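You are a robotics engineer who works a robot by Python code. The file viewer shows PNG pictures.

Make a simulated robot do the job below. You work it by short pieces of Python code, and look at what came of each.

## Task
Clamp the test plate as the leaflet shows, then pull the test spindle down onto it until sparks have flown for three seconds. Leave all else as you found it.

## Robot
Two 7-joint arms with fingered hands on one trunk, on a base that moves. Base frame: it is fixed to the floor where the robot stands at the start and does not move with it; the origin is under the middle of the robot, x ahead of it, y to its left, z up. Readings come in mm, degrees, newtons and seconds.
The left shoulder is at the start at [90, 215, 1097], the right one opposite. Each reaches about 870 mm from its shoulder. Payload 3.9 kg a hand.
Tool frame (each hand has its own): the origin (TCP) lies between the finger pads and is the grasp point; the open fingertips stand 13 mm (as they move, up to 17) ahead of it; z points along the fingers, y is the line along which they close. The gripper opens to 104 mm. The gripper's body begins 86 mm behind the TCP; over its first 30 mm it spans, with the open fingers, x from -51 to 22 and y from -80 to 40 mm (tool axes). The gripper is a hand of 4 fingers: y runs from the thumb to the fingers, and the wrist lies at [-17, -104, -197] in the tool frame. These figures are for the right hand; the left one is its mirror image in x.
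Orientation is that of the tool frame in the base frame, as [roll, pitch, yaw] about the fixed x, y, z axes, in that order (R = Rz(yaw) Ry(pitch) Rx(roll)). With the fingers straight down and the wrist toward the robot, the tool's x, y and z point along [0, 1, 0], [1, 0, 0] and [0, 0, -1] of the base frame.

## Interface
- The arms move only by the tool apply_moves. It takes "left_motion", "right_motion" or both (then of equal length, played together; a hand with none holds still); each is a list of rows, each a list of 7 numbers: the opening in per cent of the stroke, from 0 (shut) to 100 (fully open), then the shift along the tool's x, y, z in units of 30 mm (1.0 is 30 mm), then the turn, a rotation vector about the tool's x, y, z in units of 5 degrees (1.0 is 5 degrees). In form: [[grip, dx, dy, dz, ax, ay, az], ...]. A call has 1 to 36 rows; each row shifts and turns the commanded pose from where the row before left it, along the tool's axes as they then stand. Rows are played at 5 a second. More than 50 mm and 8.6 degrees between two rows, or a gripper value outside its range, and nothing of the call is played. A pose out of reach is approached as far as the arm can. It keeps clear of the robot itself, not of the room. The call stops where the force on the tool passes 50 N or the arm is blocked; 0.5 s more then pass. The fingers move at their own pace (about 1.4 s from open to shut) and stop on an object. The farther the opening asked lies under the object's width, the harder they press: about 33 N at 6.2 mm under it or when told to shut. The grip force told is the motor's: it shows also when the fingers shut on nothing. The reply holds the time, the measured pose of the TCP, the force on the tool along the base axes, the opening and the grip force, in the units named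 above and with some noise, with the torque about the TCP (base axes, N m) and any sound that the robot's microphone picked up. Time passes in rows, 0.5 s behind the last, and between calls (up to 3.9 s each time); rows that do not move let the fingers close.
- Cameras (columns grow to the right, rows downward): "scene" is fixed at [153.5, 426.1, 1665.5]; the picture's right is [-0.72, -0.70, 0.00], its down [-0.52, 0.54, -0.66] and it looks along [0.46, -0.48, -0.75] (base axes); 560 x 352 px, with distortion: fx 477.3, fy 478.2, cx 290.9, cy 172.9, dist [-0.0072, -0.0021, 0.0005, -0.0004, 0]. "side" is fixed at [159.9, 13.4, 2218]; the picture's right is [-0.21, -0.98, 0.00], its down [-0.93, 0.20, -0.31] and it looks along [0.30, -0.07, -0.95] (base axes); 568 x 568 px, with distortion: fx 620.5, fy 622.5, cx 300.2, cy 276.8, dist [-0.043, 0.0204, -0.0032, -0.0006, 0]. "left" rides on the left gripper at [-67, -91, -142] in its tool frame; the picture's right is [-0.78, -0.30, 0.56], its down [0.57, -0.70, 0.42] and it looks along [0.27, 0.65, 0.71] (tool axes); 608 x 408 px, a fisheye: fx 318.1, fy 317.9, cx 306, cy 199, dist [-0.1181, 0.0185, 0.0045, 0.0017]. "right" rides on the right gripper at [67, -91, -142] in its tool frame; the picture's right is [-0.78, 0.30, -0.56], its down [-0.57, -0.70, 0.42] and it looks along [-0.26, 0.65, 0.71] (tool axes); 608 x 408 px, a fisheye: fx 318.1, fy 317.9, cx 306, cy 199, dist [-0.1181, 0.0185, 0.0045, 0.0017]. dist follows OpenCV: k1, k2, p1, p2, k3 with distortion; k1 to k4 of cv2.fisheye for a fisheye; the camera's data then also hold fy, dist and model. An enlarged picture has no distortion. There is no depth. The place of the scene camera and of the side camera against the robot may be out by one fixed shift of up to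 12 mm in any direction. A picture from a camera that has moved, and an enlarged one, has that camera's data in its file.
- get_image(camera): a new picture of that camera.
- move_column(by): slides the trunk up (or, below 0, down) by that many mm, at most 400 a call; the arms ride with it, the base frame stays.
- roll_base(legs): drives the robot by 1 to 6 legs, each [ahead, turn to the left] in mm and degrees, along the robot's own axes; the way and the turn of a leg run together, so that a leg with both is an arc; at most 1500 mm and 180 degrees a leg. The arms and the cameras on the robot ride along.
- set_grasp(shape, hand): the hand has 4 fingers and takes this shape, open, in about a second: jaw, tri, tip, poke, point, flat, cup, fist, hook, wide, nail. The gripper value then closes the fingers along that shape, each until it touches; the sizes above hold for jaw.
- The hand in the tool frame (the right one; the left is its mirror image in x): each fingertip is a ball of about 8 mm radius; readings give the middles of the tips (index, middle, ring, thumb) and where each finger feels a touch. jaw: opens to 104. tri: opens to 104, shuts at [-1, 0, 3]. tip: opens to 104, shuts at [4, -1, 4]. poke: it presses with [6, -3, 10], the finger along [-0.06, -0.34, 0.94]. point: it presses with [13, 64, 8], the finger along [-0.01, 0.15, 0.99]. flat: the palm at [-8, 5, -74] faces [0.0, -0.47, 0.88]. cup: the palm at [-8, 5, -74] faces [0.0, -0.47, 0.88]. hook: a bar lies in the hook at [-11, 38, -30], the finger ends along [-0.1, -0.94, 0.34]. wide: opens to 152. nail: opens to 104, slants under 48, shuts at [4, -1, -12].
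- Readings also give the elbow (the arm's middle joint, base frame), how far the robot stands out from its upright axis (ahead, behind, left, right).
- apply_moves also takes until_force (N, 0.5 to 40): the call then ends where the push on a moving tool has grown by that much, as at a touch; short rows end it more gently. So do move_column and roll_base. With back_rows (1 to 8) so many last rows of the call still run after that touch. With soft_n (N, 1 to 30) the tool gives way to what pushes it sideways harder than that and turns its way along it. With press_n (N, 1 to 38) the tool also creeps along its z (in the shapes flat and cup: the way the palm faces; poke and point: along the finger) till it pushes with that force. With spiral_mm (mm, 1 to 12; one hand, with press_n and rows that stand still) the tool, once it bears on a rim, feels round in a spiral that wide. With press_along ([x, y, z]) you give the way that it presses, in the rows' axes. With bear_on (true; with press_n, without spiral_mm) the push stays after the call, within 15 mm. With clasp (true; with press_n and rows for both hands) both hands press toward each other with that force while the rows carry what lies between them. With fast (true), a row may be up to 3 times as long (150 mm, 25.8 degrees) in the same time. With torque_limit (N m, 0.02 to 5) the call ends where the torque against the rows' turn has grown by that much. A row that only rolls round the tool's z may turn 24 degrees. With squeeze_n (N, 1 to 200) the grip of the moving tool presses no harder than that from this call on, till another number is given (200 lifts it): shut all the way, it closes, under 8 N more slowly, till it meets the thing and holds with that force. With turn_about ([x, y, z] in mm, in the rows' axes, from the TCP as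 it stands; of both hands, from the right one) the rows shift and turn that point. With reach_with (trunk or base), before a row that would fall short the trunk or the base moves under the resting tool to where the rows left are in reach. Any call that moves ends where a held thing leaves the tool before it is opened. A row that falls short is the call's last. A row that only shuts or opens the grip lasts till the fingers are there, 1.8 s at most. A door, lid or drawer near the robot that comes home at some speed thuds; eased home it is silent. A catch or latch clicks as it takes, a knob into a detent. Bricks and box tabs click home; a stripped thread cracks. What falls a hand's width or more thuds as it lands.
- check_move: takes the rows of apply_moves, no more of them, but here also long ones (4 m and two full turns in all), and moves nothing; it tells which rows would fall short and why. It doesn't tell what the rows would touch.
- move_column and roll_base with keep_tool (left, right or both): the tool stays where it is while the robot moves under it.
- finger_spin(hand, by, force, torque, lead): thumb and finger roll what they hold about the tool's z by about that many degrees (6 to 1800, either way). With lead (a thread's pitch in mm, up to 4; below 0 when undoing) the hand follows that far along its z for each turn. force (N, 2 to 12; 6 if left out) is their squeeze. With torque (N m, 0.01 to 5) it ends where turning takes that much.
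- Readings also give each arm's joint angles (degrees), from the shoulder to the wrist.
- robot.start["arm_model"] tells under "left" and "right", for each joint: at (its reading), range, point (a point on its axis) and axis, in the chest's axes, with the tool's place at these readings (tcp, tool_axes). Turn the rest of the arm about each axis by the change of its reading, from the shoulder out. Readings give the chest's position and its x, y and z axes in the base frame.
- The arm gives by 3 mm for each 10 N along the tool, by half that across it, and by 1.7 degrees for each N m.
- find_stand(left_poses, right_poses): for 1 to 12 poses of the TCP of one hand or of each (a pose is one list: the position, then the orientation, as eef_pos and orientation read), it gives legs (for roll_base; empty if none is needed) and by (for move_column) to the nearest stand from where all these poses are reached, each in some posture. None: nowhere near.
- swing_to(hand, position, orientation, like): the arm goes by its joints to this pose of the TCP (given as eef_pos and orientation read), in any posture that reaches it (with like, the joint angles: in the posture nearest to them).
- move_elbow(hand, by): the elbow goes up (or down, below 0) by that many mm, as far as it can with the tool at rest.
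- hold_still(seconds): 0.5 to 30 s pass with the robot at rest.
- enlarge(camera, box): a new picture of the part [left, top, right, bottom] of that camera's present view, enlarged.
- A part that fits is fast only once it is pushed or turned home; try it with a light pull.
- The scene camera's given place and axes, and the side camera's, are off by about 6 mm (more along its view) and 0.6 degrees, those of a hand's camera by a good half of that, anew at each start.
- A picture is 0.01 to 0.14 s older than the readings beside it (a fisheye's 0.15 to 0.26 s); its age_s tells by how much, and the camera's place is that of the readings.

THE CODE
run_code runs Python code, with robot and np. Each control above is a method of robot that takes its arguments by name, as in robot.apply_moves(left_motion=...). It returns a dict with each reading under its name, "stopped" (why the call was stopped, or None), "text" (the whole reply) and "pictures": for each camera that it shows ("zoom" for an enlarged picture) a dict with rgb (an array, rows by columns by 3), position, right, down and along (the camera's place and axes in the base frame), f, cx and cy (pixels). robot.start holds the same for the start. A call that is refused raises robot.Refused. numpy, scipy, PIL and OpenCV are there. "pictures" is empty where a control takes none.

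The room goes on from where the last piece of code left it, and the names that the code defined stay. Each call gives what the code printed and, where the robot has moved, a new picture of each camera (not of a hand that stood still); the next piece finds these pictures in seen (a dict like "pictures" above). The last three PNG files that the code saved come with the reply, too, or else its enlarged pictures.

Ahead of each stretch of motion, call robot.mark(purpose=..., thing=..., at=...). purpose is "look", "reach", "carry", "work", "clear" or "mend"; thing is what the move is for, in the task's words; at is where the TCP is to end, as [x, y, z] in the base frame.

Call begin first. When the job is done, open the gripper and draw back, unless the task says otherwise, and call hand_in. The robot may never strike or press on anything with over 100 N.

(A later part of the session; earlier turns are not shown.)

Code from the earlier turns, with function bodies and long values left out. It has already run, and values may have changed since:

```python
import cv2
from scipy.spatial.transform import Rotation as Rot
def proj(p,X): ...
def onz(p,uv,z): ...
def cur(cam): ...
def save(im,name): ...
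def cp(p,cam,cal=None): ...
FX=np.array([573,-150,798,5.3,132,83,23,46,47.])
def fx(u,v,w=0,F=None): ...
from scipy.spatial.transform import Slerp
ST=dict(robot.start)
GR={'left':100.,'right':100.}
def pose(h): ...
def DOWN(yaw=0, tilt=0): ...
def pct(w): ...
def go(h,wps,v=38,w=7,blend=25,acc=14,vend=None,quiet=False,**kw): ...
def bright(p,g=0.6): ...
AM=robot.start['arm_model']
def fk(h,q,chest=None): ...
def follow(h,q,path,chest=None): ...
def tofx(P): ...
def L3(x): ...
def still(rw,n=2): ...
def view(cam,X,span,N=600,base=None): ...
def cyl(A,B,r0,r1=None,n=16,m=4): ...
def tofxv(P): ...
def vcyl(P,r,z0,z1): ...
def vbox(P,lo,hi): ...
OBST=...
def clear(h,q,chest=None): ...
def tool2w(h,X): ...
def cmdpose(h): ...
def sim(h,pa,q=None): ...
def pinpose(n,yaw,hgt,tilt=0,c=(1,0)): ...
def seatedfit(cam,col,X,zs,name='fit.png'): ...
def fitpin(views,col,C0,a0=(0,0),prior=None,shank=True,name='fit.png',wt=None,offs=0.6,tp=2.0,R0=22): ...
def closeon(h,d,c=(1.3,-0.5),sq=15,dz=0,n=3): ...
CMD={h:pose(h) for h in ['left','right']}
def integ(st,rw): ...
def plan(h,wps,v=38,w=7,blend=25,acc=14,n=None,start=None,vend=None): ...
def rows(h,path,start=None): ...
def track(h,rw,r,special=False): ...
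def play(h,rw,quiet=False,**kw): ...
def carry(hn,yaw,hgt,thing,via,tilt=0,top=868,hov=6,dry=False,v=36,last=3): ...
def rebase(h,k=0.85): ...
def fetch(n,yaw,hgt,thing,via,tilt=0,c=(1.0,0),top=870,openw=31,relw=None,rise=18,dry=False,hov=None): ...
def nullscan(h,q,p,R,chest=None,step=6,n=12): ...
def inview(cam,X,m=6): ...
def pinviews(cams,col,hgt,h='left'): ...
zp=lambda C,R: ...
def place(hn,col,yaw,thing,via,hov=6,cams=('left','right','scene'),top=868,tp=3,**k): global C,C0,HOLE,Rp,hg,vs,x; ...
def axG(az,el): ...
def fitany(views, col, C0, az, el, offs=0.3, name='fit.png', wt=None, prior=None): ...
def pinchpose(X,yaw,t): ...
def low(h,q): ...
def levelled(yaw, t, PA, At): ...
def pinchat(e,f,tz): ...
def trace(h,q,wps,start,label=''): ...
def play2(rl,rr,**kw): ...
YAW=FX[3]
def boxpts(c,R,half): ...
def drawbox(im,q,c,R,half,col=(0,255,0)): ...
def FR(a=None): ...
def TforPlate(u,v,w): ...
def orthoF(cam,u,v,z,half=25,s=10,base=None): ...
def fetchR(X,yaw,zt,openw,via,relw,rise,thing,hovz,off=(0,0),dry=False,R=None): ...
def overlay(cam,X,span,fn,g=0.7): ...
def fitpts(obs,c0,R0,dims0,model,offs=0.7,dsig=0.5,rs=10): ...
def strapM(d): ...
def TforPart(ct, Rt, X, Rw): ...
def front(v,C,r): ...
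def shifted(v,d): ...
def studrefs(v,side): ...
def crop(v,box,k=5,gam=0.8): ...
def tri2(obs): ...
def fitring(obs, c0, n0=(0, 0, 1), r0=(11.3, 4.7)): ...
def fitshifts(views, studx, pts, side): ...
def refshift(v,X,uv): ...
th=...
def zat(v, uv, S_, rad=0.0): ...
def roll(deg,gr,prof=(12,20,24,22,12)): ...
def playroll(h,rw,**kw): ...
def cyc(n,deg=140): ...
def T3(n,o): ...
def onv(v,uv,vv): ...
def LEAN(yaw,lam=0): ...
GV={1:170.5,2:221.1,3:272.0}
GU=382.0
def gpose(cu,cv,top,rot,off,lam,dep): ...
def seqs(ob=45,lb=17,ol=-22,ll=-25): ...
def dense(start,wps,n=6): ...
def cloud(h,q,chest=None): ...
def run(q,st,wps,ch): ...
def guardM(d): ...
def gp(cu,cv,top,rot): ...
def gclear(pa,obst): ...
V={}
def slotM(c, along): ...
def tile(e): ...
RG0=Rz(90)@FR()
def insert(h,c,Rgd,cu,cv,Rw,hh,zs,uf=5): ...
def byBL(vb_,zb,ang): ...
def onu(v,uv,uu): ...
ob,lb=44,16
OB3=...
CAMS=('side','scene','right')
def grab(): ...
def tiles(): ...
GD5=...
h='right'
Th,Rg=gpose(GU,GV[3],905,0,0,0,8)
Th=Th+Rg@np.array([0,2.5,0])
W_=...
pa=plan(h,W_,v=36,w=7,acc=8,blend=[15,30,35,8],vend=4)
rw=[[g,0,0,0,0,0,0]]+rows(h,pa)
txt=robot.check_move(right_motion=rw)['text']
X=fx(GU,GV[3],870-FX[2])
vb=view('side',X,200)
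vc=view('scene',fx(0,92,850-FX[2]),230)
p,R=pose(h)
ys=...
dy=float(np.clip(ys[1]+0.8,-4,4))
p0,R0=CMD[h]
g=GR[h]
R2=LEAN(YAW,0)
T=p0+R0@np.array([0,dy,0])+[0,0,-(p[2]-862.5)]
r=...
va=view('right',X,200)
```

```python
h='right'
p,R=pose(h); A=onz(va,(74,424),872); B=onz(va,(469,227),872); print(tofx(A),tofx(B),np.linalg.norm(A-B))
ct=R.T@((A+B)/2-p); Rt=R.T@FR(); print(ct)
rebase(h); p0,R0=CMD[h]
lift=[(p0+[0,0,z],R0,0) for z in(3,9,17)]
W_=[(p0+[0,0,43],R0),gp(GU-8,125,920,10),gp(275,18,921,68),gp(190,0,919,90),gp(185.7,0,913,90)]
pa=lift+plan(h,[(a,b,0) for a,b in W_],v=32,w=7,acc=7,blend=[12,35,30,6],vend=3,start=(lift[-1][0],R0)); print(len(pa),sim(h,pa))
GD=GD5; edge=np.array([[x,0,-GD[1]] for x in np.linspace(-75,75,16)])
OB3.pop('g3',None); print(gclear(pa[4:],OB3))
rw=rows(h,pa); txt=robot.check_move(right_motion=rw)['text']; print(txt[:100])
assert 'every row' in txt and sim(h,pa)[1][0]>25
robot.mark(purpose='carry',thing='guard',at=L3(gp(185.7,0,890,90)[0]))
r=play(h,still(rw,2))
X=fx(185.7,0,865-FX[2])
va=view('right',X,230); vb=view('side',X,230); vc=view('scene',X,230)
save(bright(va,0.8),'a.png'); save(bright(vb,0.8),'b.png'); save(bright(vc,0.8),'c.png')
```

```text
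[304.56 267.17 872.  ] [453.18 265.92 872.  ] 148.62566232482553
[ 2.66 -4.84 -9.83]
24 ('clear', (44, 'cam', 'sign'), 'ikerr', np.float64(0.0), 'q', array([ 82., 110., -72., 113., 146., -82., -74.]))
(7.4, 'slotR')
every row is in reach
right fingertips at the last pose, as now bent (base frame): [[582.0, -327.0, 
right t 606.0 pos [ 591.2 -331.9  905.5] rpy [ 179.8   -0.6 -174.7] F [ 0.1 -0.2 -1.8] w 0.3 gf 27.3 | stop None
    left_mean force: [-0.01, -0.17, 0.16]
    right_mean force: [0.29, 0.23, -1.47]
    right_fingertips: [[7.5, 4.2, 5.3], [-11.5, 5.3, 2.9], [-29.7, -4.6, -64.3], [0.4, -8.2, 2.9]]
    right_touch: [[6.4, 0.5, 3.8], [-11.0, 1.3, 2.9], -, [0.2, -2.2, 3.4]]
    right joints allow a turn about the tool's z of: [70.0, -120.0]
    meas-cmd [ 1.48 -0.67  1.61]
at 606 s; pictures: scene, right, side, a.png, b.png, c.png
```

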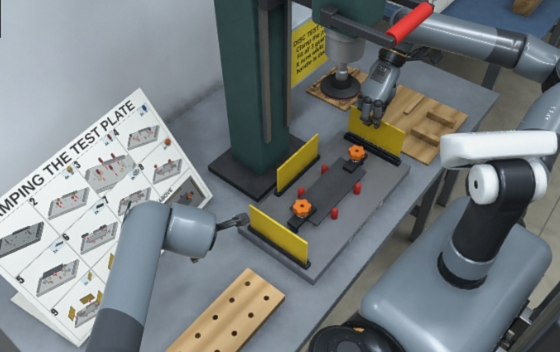

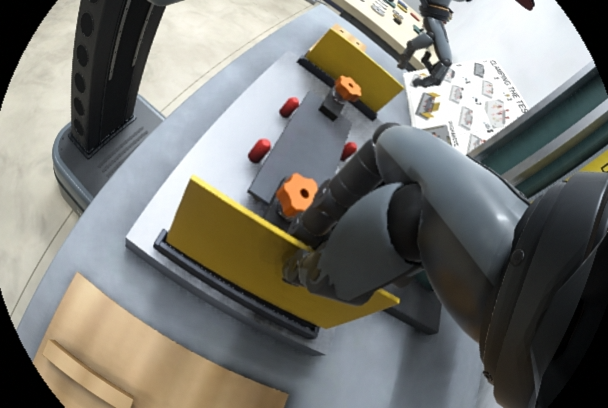

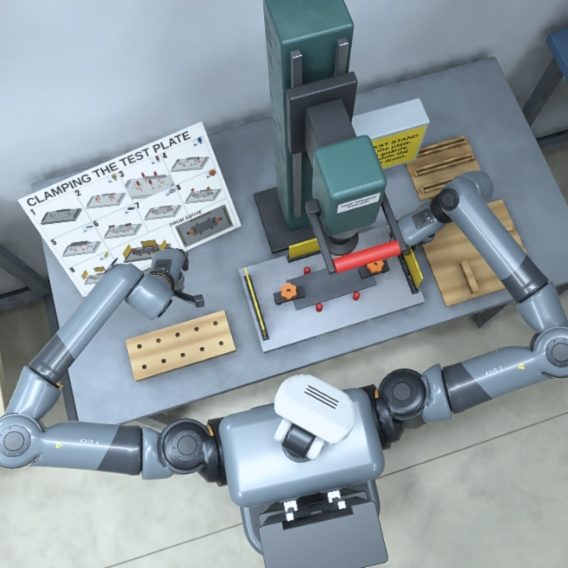

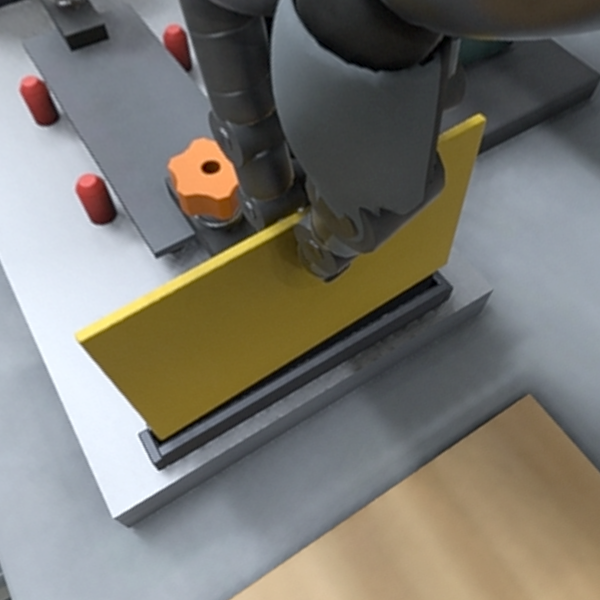

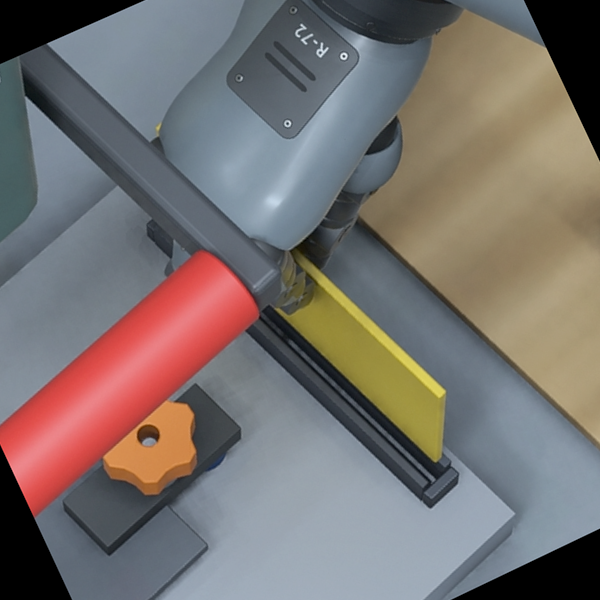

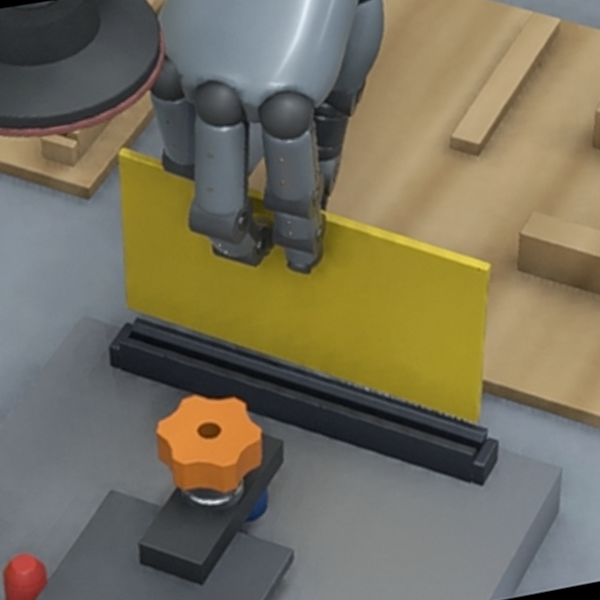

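```python
XN=fx(185.7,-75,822-FX[2]); XF=fx(185.7,75,822-FX[2]); SM=slotM((185.7,0),'v')
grab(); save(tiles(),'a.png')
for key in V:
    if key[0] in CAMS: print(key,{k:proj(V[key],[P_])[0].round().astype(int).tolist() for k,P_ in SM.items() if k[0]==key[1]})
```

```text
('side', 'N') {'Nlwall': [174, 249], 'Nlend': [195, 298], 'Nlendtop': [195, 272], 'Nrwall': [241, 174], 'Nrend': [261, 224], 'Nrendtop': [261, 197]}
('side', 'F') {'Flwall': [153, 229], 'Flend': [137, 250], 'Flendtop': [137, 218], 'Frwall': [234, 169], 'Frend': [217, 190], 'Frendtop': [217, 158]}
('scene', 'N') {'Nlwall': [192, 248], 'Nlend': [217, 325], 'Nlendtop': [217, 269], 'Nrwall': [227, 179], 'Nrend': [252, 256], 'Nrendtop': [252, 200]}
('scene', 'F') {'Flwall': [166, 239], 'Flend': [143, 303], 'Flendtop': [143, 245], 'Frwall': [216, 178], 'Frend': [193, 242], 'Frendtop': [193, 184]}
('right', 'N') {'Nlwall': [199, 158], 'Nlend': [175, 192], 'Nlendtop': [173, 162], 'Nrwall': [181, 252], 'Nrend': [157, 282], 'Nrendtop': [156, 255]}
('right', 'F') {'Flwall': [164, 179], 'Flend': [180, 218], 'Flendtop': [179, 173], 'Frwall': [248, 227], 'Frend': [261, 264], 'Frendtop': [263, 220]}
at 606 s; pictures: a.png
```

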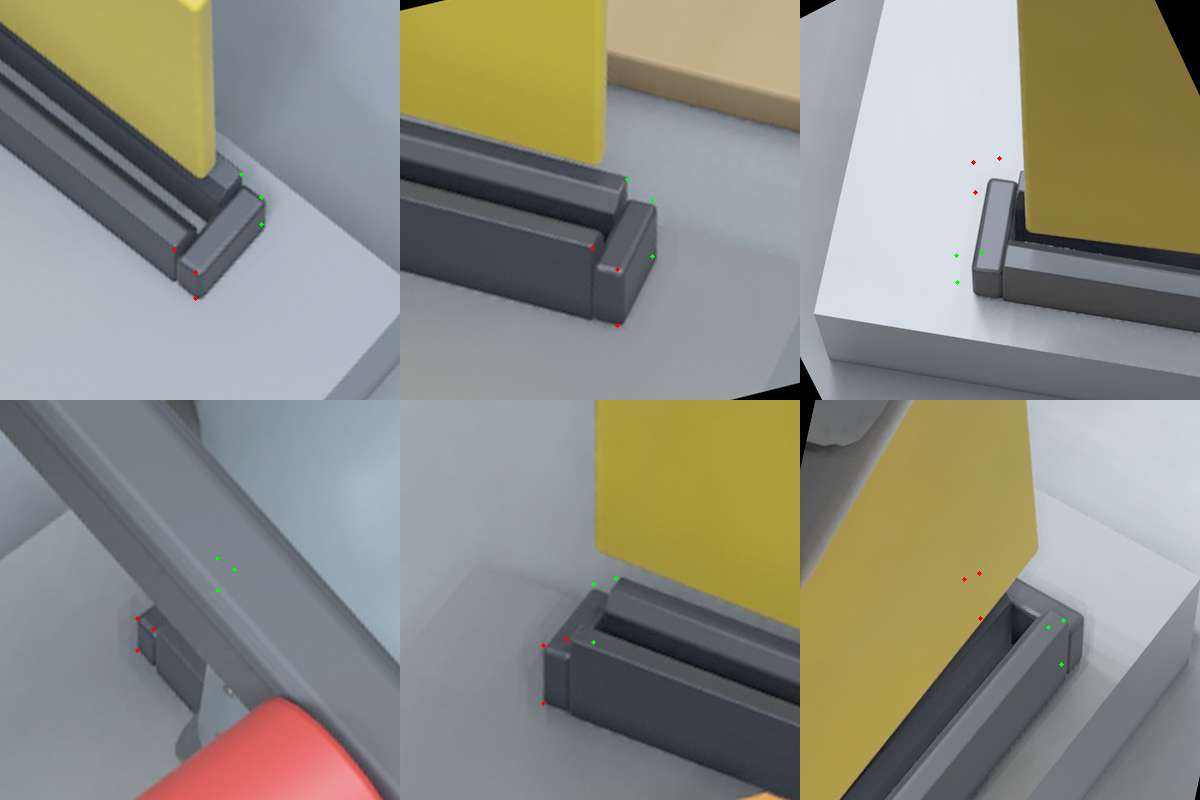

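```python
obs=[(shifted(V['side','N'],(2,0)),{'BLb':(200,181),'BLf':(216,164),'TLb':(195,13)}),
(shifted(V['scene','N'],(4,0)),{'BLb':(196,167),'BLf':(206,152)}),
(shifted(V['right','N'],(16,15)),{'BLf':(226,233)}),
(shifted(V['scene','F'],(2,1)),{'BRb':(196,149)}),
(shifted(V['right','F'],(20.5,-4)),{'BRf':(240,147)}),
(shifted(vc,(1.2,0)),{'TRb':(120,153),'TLb':(487,271)})]
p,R=pose(h)
c,Rgd,GD6=fitpts(obs,p+R@ct,RG0,np.array([74.95,85.6,1.9]),guardM,offs=0.3,dsig=np.array([0.2,0.4,0.1]),rs=4)
Mg=guardM(GD6)
for k in('TLm','TRm','BLm','BRm'): print(k,tofx(c+Rgd@np.array(Mg[k])))
print(R.T@(c-p),ct)
```

```text
cost 13.1 rot [-3.04 -2.42  0.56] dims [74.84 85.31  1.84] offs [ 0.    0.   -0.18 -0.29  0.55  0.24  0.11 -0.15  0.04 -0.78 -0.29  0.21]
TLm [183.45 -77.02 912.33]
TRm [181.83  72.55 917.85]
BLm [188.28 -73.83 827.22]
BRm [186.66  75.74 832.74]
[ 7.   -0.66 -9.52] [ 2.66 -4.84 -9.83]
at 606 s; pictures: none, as the robot has not moved
```

```python
pa=insert(h,c,Rgd,185.7,0,RG0,GD6[1],(827,824,821.5,819.5))
pa=[((CMD[h][0]+pa[0][0])/2,Slerp([0,1],Rot.from_matrix([CMD[h][1],pa[0][1]]))(0.5).as_matrix(),0)]+pa
print(sim(h,pa))
r=play(h,still(rows(h,pa),2),until_force=3)
grab(); save(tiles(),'a.png')
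for key in V:
    if key[0]=='right': print(key,{k:proj(V[key],[P_])[0].round().astype(int).tolist() for k,P_ in SM.items() if k[0]==key[1] and k[1]=='r'})
vb=view('side',X,230); vc=view('scene',X,230); save(np.hstack([bright(vb,0.8),bright(vc,0.8)]),'b.png')
```

```text
('clear', (101, 'wrist', 'sign'), 'ikerr', np.float64(0.0), 'q', array([ 77., 108., -69., 109., 149., -83., -76.]))
right t 607.6 pos [ 591.5 -334.4  894.2] rpy [ 176.2   -2.3 -175.4] F [ 0.5 -0.8 -0.7] w 0.3 gf 27.7 | stop None
    left_mean force: [0.35, -0.41, -0.11]
    right_mean force: [-0.23, -0.27, -0.53]
    right_fingertips: [[7.5, 4.2, 5.3], [-11.5, 5.3, 2.9], [-29.7, -4.6, -64.3], [0.4, -8.2, 2.9]]
    right_touch: [[7.1, 1.4, 3.5], [-11.4, 1.5, 2.9], -, [-1.1, -3.3, 3.3]]
    right joints allow a turn about the tool's z of: [80.0, -120.0]
    meas-cmd [-0.86 -0.27 -0.13]
('right', 'N') {'Nrwall': [180, 251], 'Nrend': [157, 286], 'Nrendtop': [155, 255]}
('right', 'F') {'Frwall': [247, 229], 'Frend': [261, 271], 'Frendtop': [263, 225]}
at 608 s; pictures: scene, right, side, a.png, b.png
```

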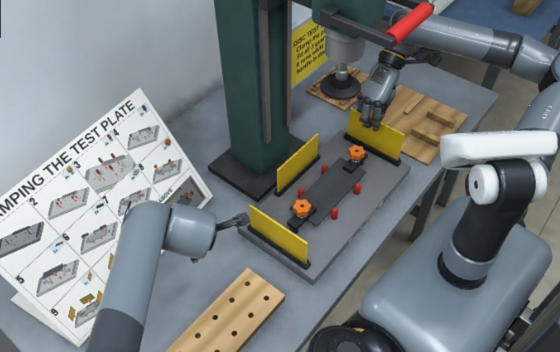

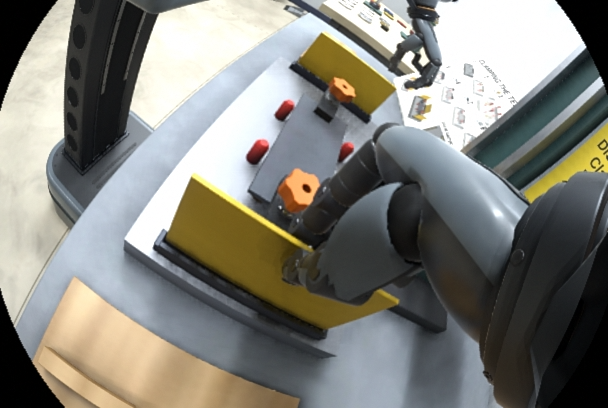

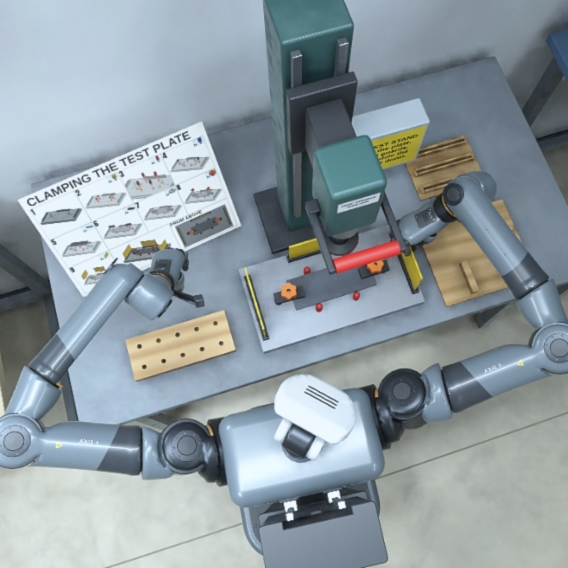

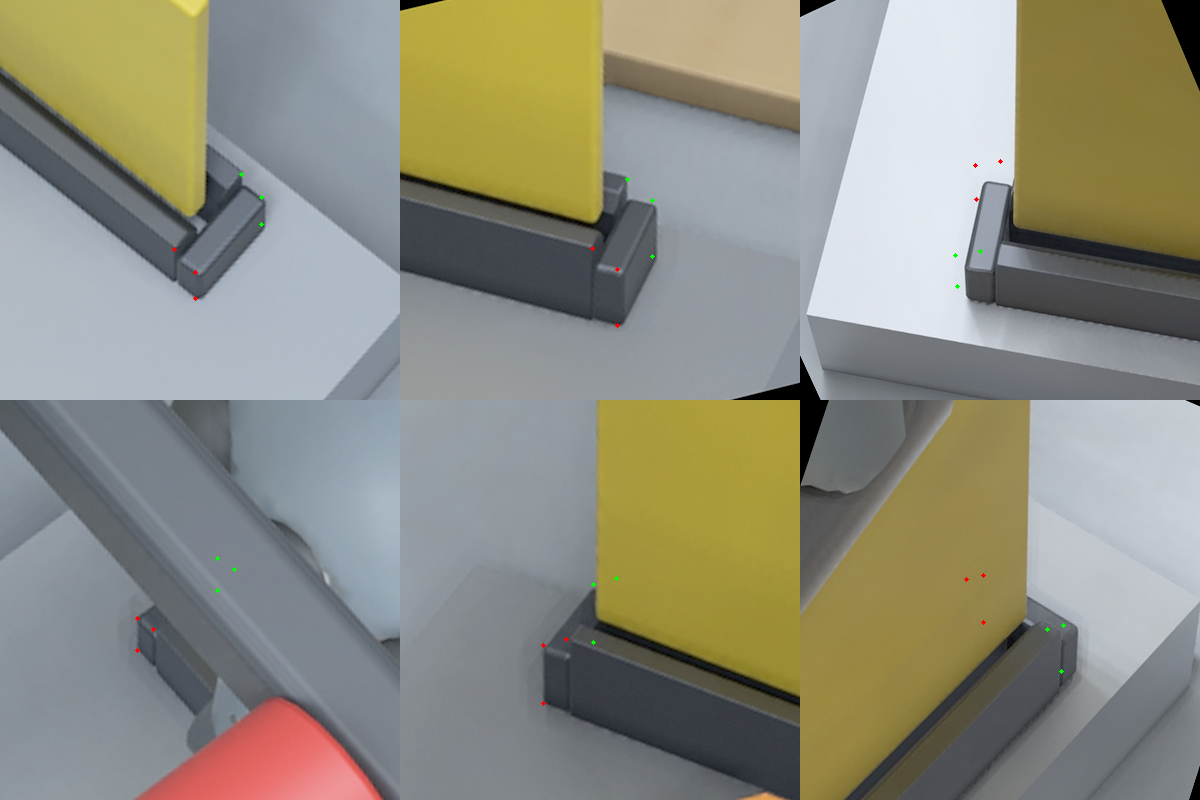

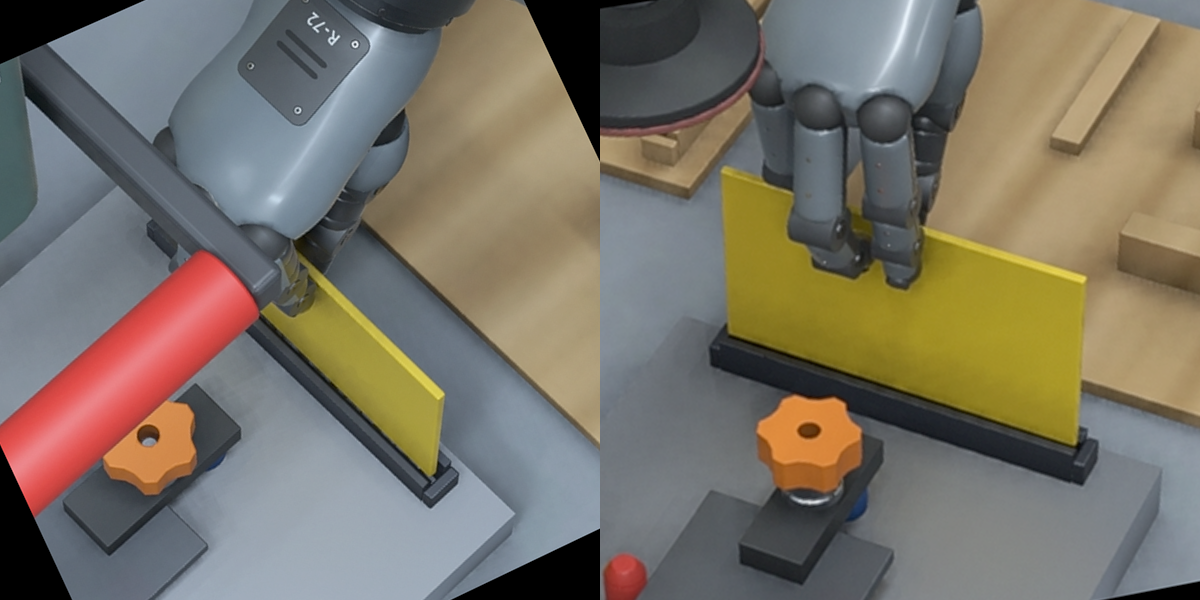

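```python
obs=[(shifted(V['side','N'],(2,0)),{'BLb':(190,217),'BLf':(206,201),'TLb':(191,17)}),
(shifted(V['scene','N'],(4,0)),{'BLb':(195,225),'BLf':(204,211)}),
(shifted(V['right','N'],(9,14)),{'BLf':(213,228)}),
(shifted(V['scene','F'],(2,1)),{'BRb':(196,221)}),
(shifted(V['right','F'],(15,1)),{'BRf':(227,217)}),
(shifted(vc,(1.2,0)),{'TRb':(121,172),'TLb':(484,283)})]
p,R=pose(h)
c,Rgd,GD6=fitpts(obs,fx(185.7,0,905-FX[2]),RG0,np.array([74.95,85.5,1.9]),guardM,offs=0.3,dsig=np.array([0.2,0.4,0.1]),rs=4)
Mg=guardM(GD6); E={k:tofx(c+Rgd@np.array(Mg[k])) for k in('TLm','TRm','BLm','BRm')}; print(E)
assert abs(E['BLm'][1]+75)<2.5 and abs(E['BLm'][0]-185.7)<3 and abs(E['BRm'][0]-185.7)<3
pa=insert(h,c,Rgd,185.7,0,RG0,GD6[1],(819.0,817.7,816,814,811.5,808.8,806.6,805,803.9,802.9,802))
robot.mark(purpose='carry',thing='guard',at=L3(pa[-3][0]))
r=play(h,rows(h,pa),until_force=3.5)
grab(); save(tiles(),'a.png')
vb=view('side',X,230); vc=view('scene',X,230); save(np.hstack([bright(vb,0.8),bright(vc,0.8)]),'b.png')
```

```text
cost 3.0 rot [-0.01 -0.17 -0.23] dims [74.9  85.3   1.81] offs [ 0.    0.   -0.13  0.05  0.27 -0.21  0.06 -0.07  0.15 -0.05  0.01  0.1 ]
{'TLm': array([185.05, -74.94, 904.05]), 'TRm': array([185.65,  74.86, 904.5 ]), 'BLm': array([185.08, -74.69, 818.75]), 'BRm': array([185.68,  75.12, 819.2 ])}
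right t 610.6 pos [ 592.  -334.2  879.7] rpy [ 176.5   -2.8 -174.8] F [ 0.1 -0.1  1.1] w 0.3 gf 27.9 | stop stopped in row 11 (right hand): the force on the tool changed by as much as was asked; the commanded pose now lies on the row's line, as far along as the tool got
    right_fingertips: [[7.5, 4.2, 5.3], [-11.5, 5.3, 2.9], [-29.7, -4.6, -64.3], [0.4, -8.2, 2.9]]
    right_touch: [[6.5, 0.9, 5.2], [-10.5, 1.3, 3.8], -, [-0.5, -3.5, 3.7]]
    right joints allow a turn about the tool's z of: [80.0, -120.0]
    stopped in row 11 (right hand): the force on the tool changed by as much as was asked; the commanded pose now lies on the row's line, as far along as the tool got
    meas-cmd [0. 0. 0.]
at 611 s; pictures: scene, right, side, a.png, b.png
```

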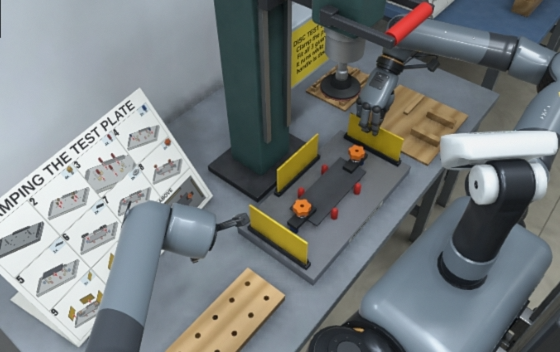

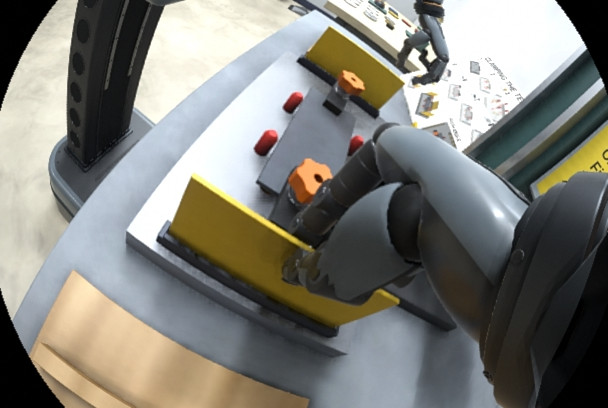

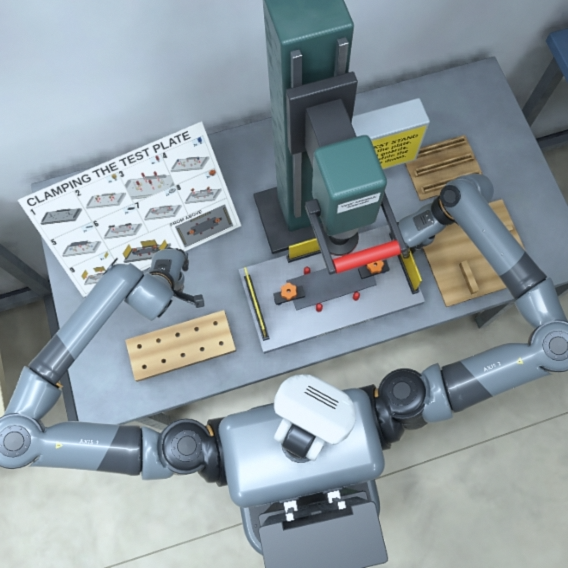

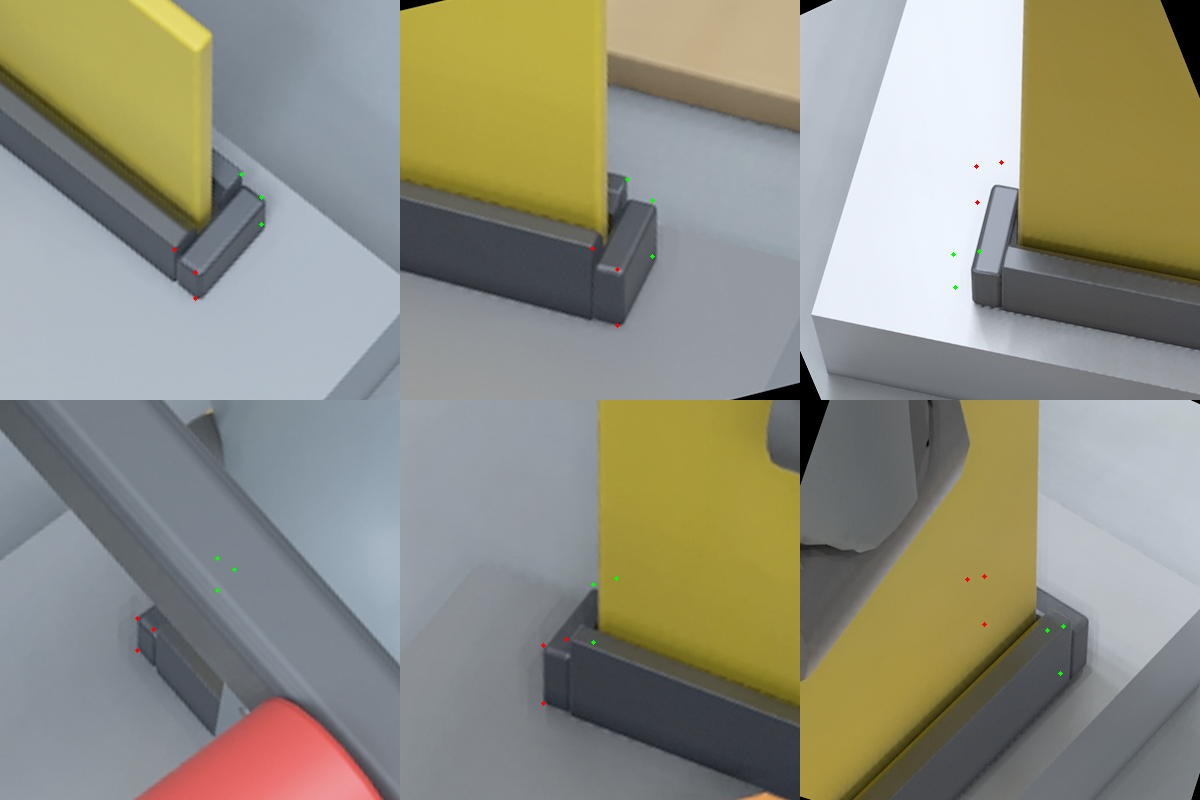

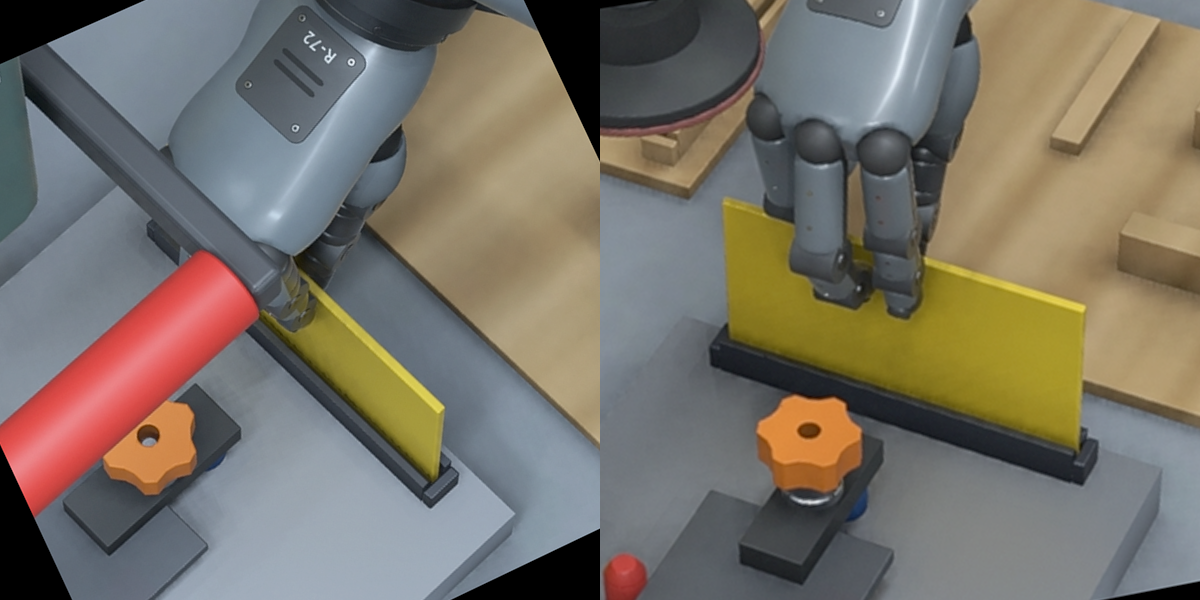

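```python
XH=np.array([490,-160,1285.])
v1=view('side',XH,260); v2=view('scene',XH,260)
save(bright(v1,0.8),'a.png'); save(bright(v2,0.8),'b.png')
q=cp(cur('right'),'right'); print(proj(q,[XH])); q=cp(cur('left'),'left'); print(proj(q,[XH]))
```

```text
[[ 529.36 -202.72]]
[[  827.81 -1671.1 ]]
at 611 s; pictures: a.png, b.png
```

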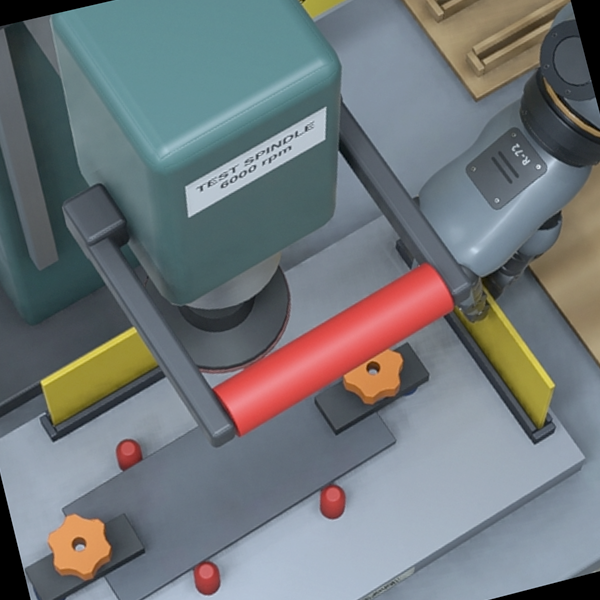

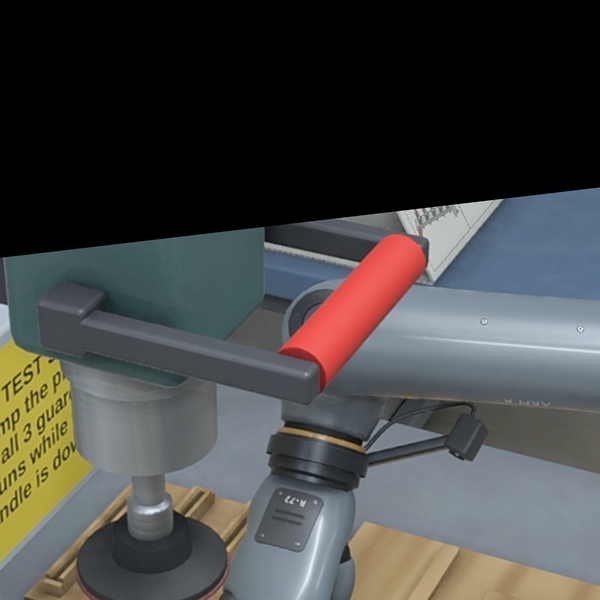

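```python
HL=T3('bar left end',[(v1,(227,409)),(v2,(303,368))]); HR=T3('bar right end',[(v1,(440,287)),(v2,(404,254))])
T3('arm L tip top',[(v1,(222,434)),(v2,(312,372))])
T3('head FL bottom',[(v1,(178,303)),(v2,(178,383))]); T3('head FR bottom',[(v1,(333,216)),(v2,(265,299))])
T3('block',[(v1,(93,215)),(v2,(72,297))])
print('radius',26.5/ (v1['f']/np.linalg.norm(v1['position']-HL)), 25.5/(v2['f']/np.linalg.norm(v2['position']-HL)))
im=bright(v1,0.8); im2=bright(v2,0.8)
HC=fx(0,-107,1284-FX[2])
for v,i in((v1,im),(v2,im2)):
    for s in(-54,54):
        C=HC+FR()[:,0]*s; uv=proj(v,C+11.5*(np.outer(np.cos(th),FR()[:,1])+np.outer(np.sin(th),[0,0,1]))); cv2.polylines(i,[uv.astype(np.int32)],True,(0,255,0),1)
save(np.hstack([im,im2]),'a.png')
```

```text
bar left end [ -51.79 -106.49 1286.83] [0.01, 0.01]
bar right end [  55.24 -107.75 1287.66] [0.75, 0.75]
arm L tip top [ -60.4  -115.42 1291.74] [0.96, 0.96]
head FL bottom [ -39.08  -41.69 1255.22] [0.54, 0.54]
head FR bottom [  42.28  -43.5  1255.93] [0.23, 0.23]
block [ -55.95   -1.94 1296.85] [0.69, 0.69]
radius 11.267487303664215 10.308832659798203
at 611 s; pictures: a.png
```

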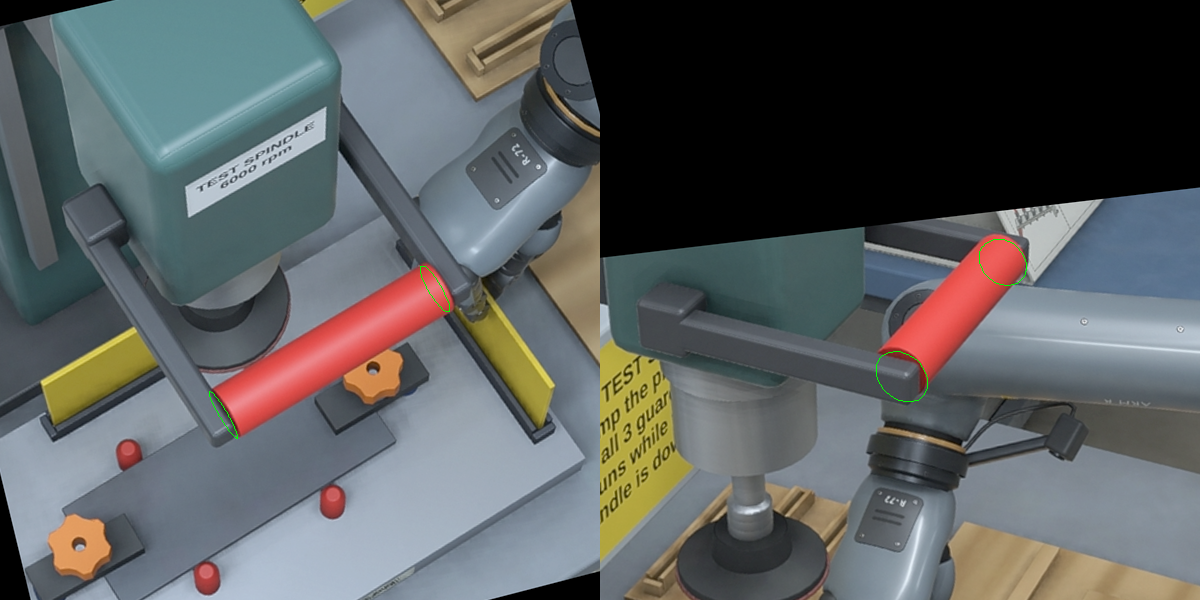

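```python
HC=fx(1.5,-107,1286-FX[2]); print(HC, AM['left']['range'])
ch=[0,0,1002]; pl,Rl=pose('left'); pl0=pl-[168,0,0]
OB_keep=dict(OBST)
for thd in(35,45,55,65):
    Rg=DOWN(YAW,thd); T=HC-Rg@np.array([10,0,0])
    wps=[(np.array([430,120,1120.]),DOWN(0,thd*0.5)),(T-Rg[:,2]*70+[0,25,0],Rg),(T,Rg),(T+[0,0,-100],Rg),(T+[0,0,-200],Rg),(T+[0,0,-295],Rg)]
    q=ST['left_joint angles']; print('pitch',thd)
    for seg in dense((pl0,Rl),wps,10):
        o=follow('left',q,seg,chest=ch); q=o[-1][0]; P_=fk('left',q,ch)[0]
        print('  ',q.round(),round(max(e for _,e in o),1),'elbow',P_[3].round(),'wrist',P_[5].round())
```

```text
[ 463.42 -162.48 1286.  ] [[-66.0, 170.0], [-23.0, 147.0], [-147.0, 147.0], [2.0, 144.0], [-164.0, 164.0], [-115.0, 115.0], [-172.0, 172.0]]
pitch 35
   [ 120.   90.  -64.  121.  -89.   87. -119.] 0.0 elbow [ 179.  450. 1174.] wrist [ 271.  137. 1276.]
   [ 153.   27.  -70.   55. -108.  100. -120.] 0.0 elbow [ 203.  155. 1296.] wrist [ 225. -153. 1444.]
   [ 148.   25.  -72.   60. -110.   96. -113.] 0.0 elbow [ 229.  150. 1280.] wrist [ 265. -174. 1387.]
   [ 142.   28.  -75.   79. -111.   96.  -98.] 0.0 elbow [ 256.  168. 1266.] wrist [ 265. -174. 1287.]
   [ 137.   26.  -79.   91. -114.   96.  -84.] 0.0 elbow [ 279.  163. 1246.] wrist [ 265. -174. 1187.]
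   [ 132.   21.  -84.   97. -119.   96.  -72.] 0.0 elbow [ 300.  143. 1218.] wrist [ 265. -174. 1092.]
pitch 45
   [ 120.   92.  -63.  125.  -93.   85. -116.] 0.0 elbow [ 171.  455. 1171.] wrist [ 258.  137. 1262.]
   [ 152.   30.  -69.   68. -115.  100. -112.] 0.0 elbow [ 205.  172. 1298.] wrist [ 202. -155. 1401.]
   [ 147.   27.  -72.   70. -118.   96. -107.] 0.0 elbow [ 231.  160. 1282.] wrist [ 251. -175. 1351.]
   [ 142.   28.  -75.   86. -120.   98.  -93.] 0.0 elbow [ 255.  167. 1267.] wrist [ 251. -175. 1251.]
   [ 137.   24.  -80.   95. -123.  100.  -79.] 0.0 elbow [ 278.  154. 1245.] wrist [ 251. -175. 1151.]
   [ 132.   17.  -86.  100. -128.  102.  -67.] 0.0 elbow [ 298.  126. 1213.] wrist [ 251. -175. 1056.]
pitch 55
   [ 119.   94.  -62.  129.  -96.   84. -114.] 0.0 elbow [ 163.  459. 1168.] wrist [ 247.  137. 1246.]
   [ 151.   32.  -69.   80. -123.  101. -106.] 0.0 elbow [ 207.  182. 1298.] wrist [ 186. -156. 1353.]
   [ 146.   28.  -73.   78. -127.   97. -102.] 0.0 elbow [ 234.  166. 1281.] wrist [ 243. -176. 1313.]
   [ 142.   27.  -77.   91. -129.  101.  -88.] 0.0 elbow [ 256.  163. 1265.] wrist [ 243. -176. 1213.]
   [ 137.   22.  -82.   99. -133.  105.  -75.] 0.0 elbow [ 279.  141. 1240.] wrist [ 243. -176. 1113.]
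   [ 132.   13.  -88.  101. -137.  109.  -64.] 0.0 elbow [ 299.  109. 1202.] wrist [ 243. -176. 1018.]
pitch 65
   [ 119.   95.  -61.  133. -100.   82. -111.] 0.0 elbow [ 156.  463. 1165.] wrist [ 236.  137. 1230.]
   [ 151.   33.  -69.   89. -132.  104. -100.] 0.0 elbow [ 212.  185. 1297.] wrist [ 178. -157. 1304.]
   [ 146.   29.  -74.   85. -137.   98.  -97.] 0.0 elbow [ 238.  168. 1279.] wrist [ 241. -176. 1274.]
   [ 141.   25.  -78.   96. -139.  105.  -84.] 0.0 elbow [ 260.  156. 1261.] wrist [ 241. -176. 1174.]
   [ 136.   18.  -84.  102. -143.  111.  -73.] 0.0 elbow [ 282.  128. 1231.] wrist [ 241. -176. 1074.]
   [ 131.    9.  -91.  102. -145.  115.  -62.] 0.1 elbow [ 297.   90. 1191.] wrist [ 241. -176.  979.]
at 611 s; pictures: none, as the robot has not moved
```

```python
print(pose('right'),pose('left'))
print(ST.keys())
a=robot.get_image(camera='scene'); b=robot.get_image(camera='side')
from PIL import Image
Image.fromarray(a['pictures']['scene']['rgb']).resize((1120,704),Image.LANCZOS).save('sc.png')
Image.fromarray(b['pictures']['side']['rgb']).resize((1136,1136),Image.LANCZOS).save('sd.png')
```

```text
(array([ 592. , -334.2,  879.7]), array([[-0.99, -0.09, -0.05],
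       [-0.09,  0.99,  0.06],
       [ 0.05,  0.06, -1.  ]])) (array([641.7, 188.3, 873.3]), array([[ 0.2 ,  0.98,  0.01],
       [ 0.98, -0.2 , -0.  ],
       [ 0.  ,  0.01, -1.  ]]))
dict_keys(['stopped', 'text', 't', 'left_eef_pos', 'left_orientation', 'left_wrist_force', 'left_wrist_torque', 'left_gripper_width', 'left_finger_force', 'left_shape', 'left_fingertips', 'left_joint angles', 'left_elbow', 'right_eef_pos', 'right_orientation', 'right_wrist_force', 'right_wrist_torque', 'right_gripper_width', 'right_finger_force', 'right_shape', 'right_fingertips', 'right_joint angles', 'right_elbow', 'trunk travel left (down, up)', 'robot x, y, heading', 'stands out', 'chest position', 'chest axes', 'pictures', 'arm_model', "left joints allow a turn about the tool's z of", 'left_mean force', 'right_mean force', 'left_touch', 'stopped in row 2 (left hand)', 'stopped in row 5 (left hand)', 'stopped in row 9 (left hand)', 'stopped in row 12 (left hand)', "right joints allow a turn about the tool's z of", 'right_touch', 'stopped in row 5 (right hand)', 'fingers rolled', 'strokes', 'stopped in row 9 (right hand)', 'stopped in row 4 (right hand)', 'stopped in row 12 (right hand)', 'stopped in row 18 (right hand)', 'stopped in row 8 (right hand)', 'stopped in row 11 (right hand)'])
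at 611 s; pictures: sc.png, sd.png
```

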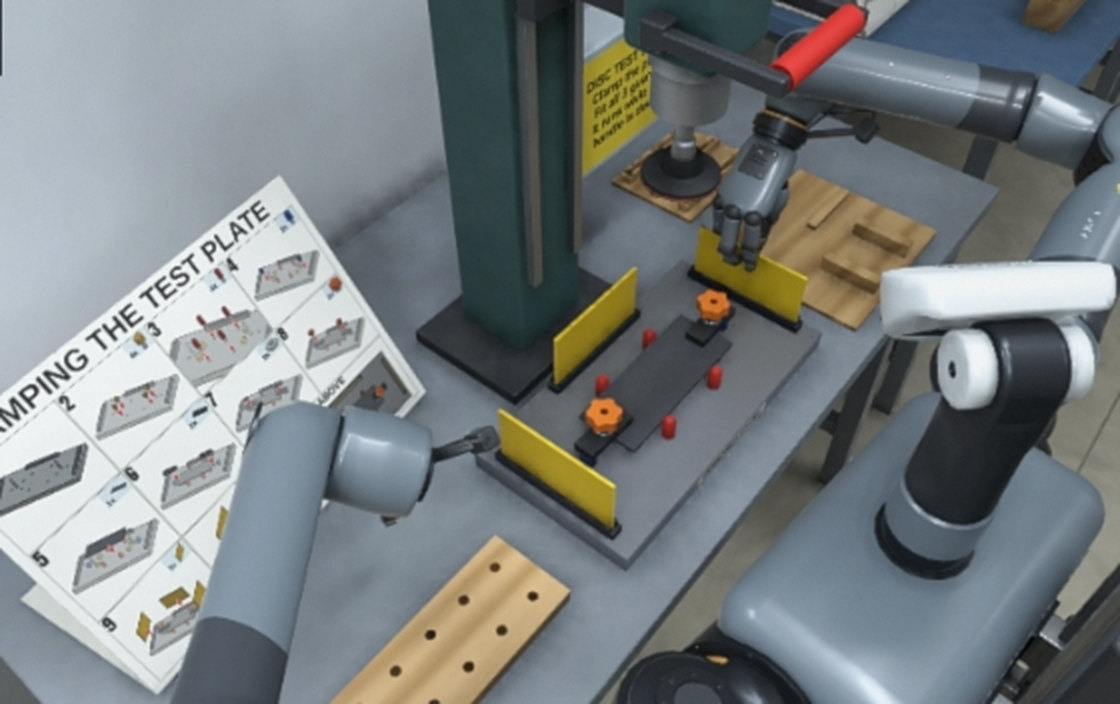

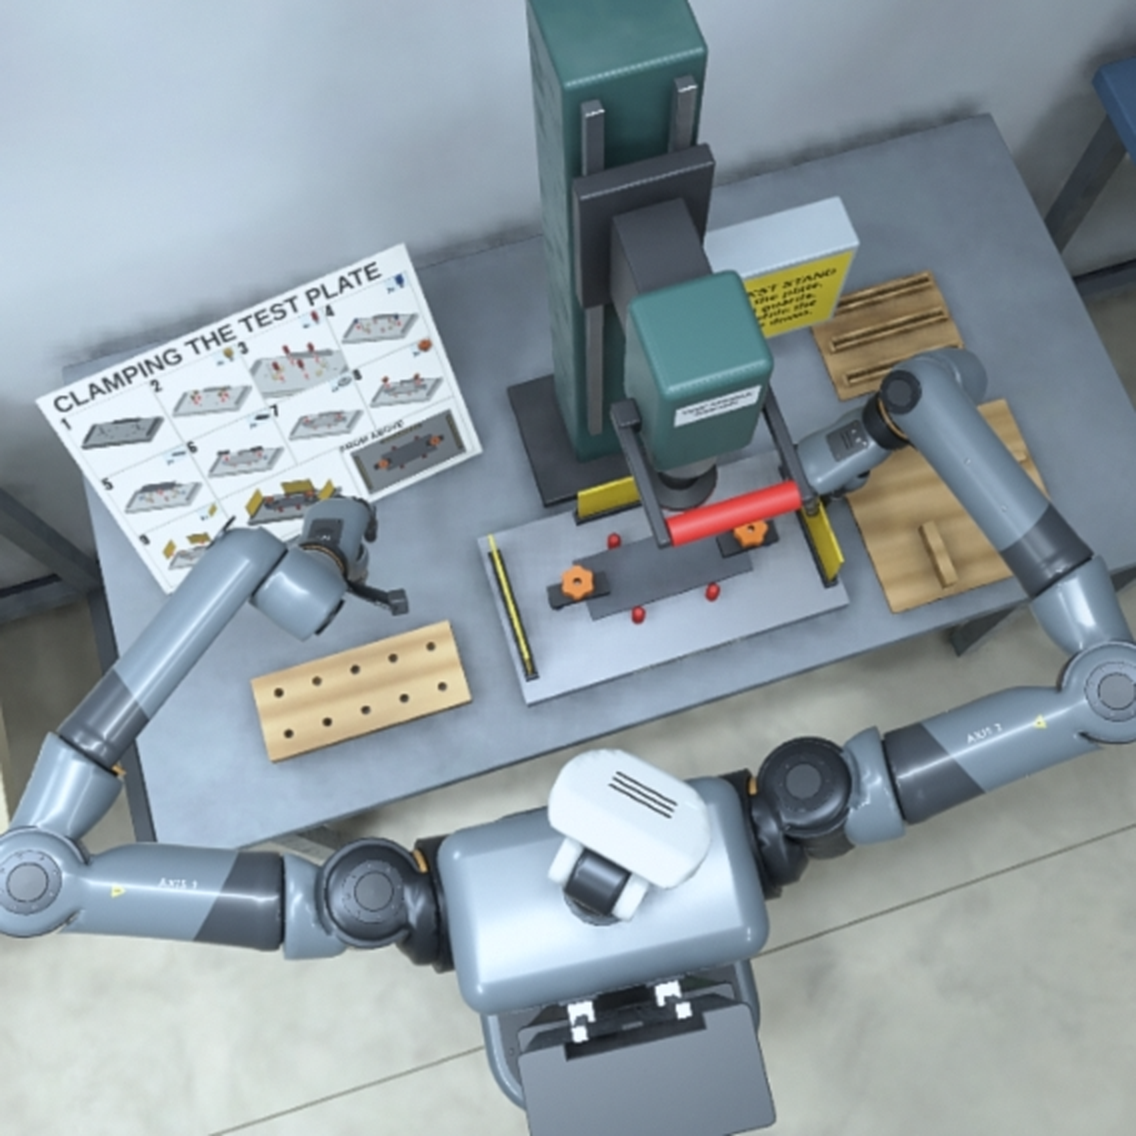

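```python
h='right'
p,R=CMD[h]
end=p+np.array([5,-70,70.])
pa=plan(h,[(p+[0,0,32],R,24),(end,R,24)],v=22,blend=14,acc=10,start=(p,R)) if False else None
GR[h]=24
pa=plan(h,[(p+[0,0,45],R,24),(end,R,24)],v=24,blend=14,acc=10)
print(sim(h,pa))
rw=[[24,0,0,0,0,0,0]]+rows(h,pa)
print(np.round(rw,2))
robot.mark(purpose='clear',thing='right guard',at=[float(x) for x in end])
r=play(h,rw,squeeze_n=200,until_force=15) if False else play(h,rw,squeeze_n=200)
```

```text
('clear', (101, 'wrist', 'sign'), 'ikerr', np.float64(0.0), 'q', array([ 79., 107., -66.,  94., 149., -98., -79.]))
[[24.    0.    0.    0.    0.    0.    0.  ]
 [24.    0.02  0.02 -0.32 -0.    0.   -0.  ]
 [24.    0.03  0.04 -0.59  0.    0.    0.  ]
 [24.    0.03 -0.14 -0.61  0.    0.    0.  ]
 [24.    0.03 -0.61 -0.32  0.    0.    0.  ]
 [24.    0.03 -0.67 -0.28  0.    0.    0.  ]
 [24.    0.02 -0.54 -0.23  0.    0.    0.  ]
 [24.    0.01 -0.29 -0.12  0.    0.    0.  ]]
right t 613.7 pos [ 595.6 -405.   948.5] rpy [ 176.3   -2.8 -174.9] F [ 0.1  0.1 -0.4] w 25.6 gf 0.1 | stop None
    right_fingertips: [[8.8, 20.2, 4.1], [-10.8, 19.1, 3.2], [-29.9, -7.1, -53.7], [-0.5, -21.2, 2.9]]
    right joints allow a turn about the tool's z of: [180.0, -30.0]
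    meas-cmd [-0.98 -0.56 -0.84]
at 614 s; pictures: scene, right, side
```

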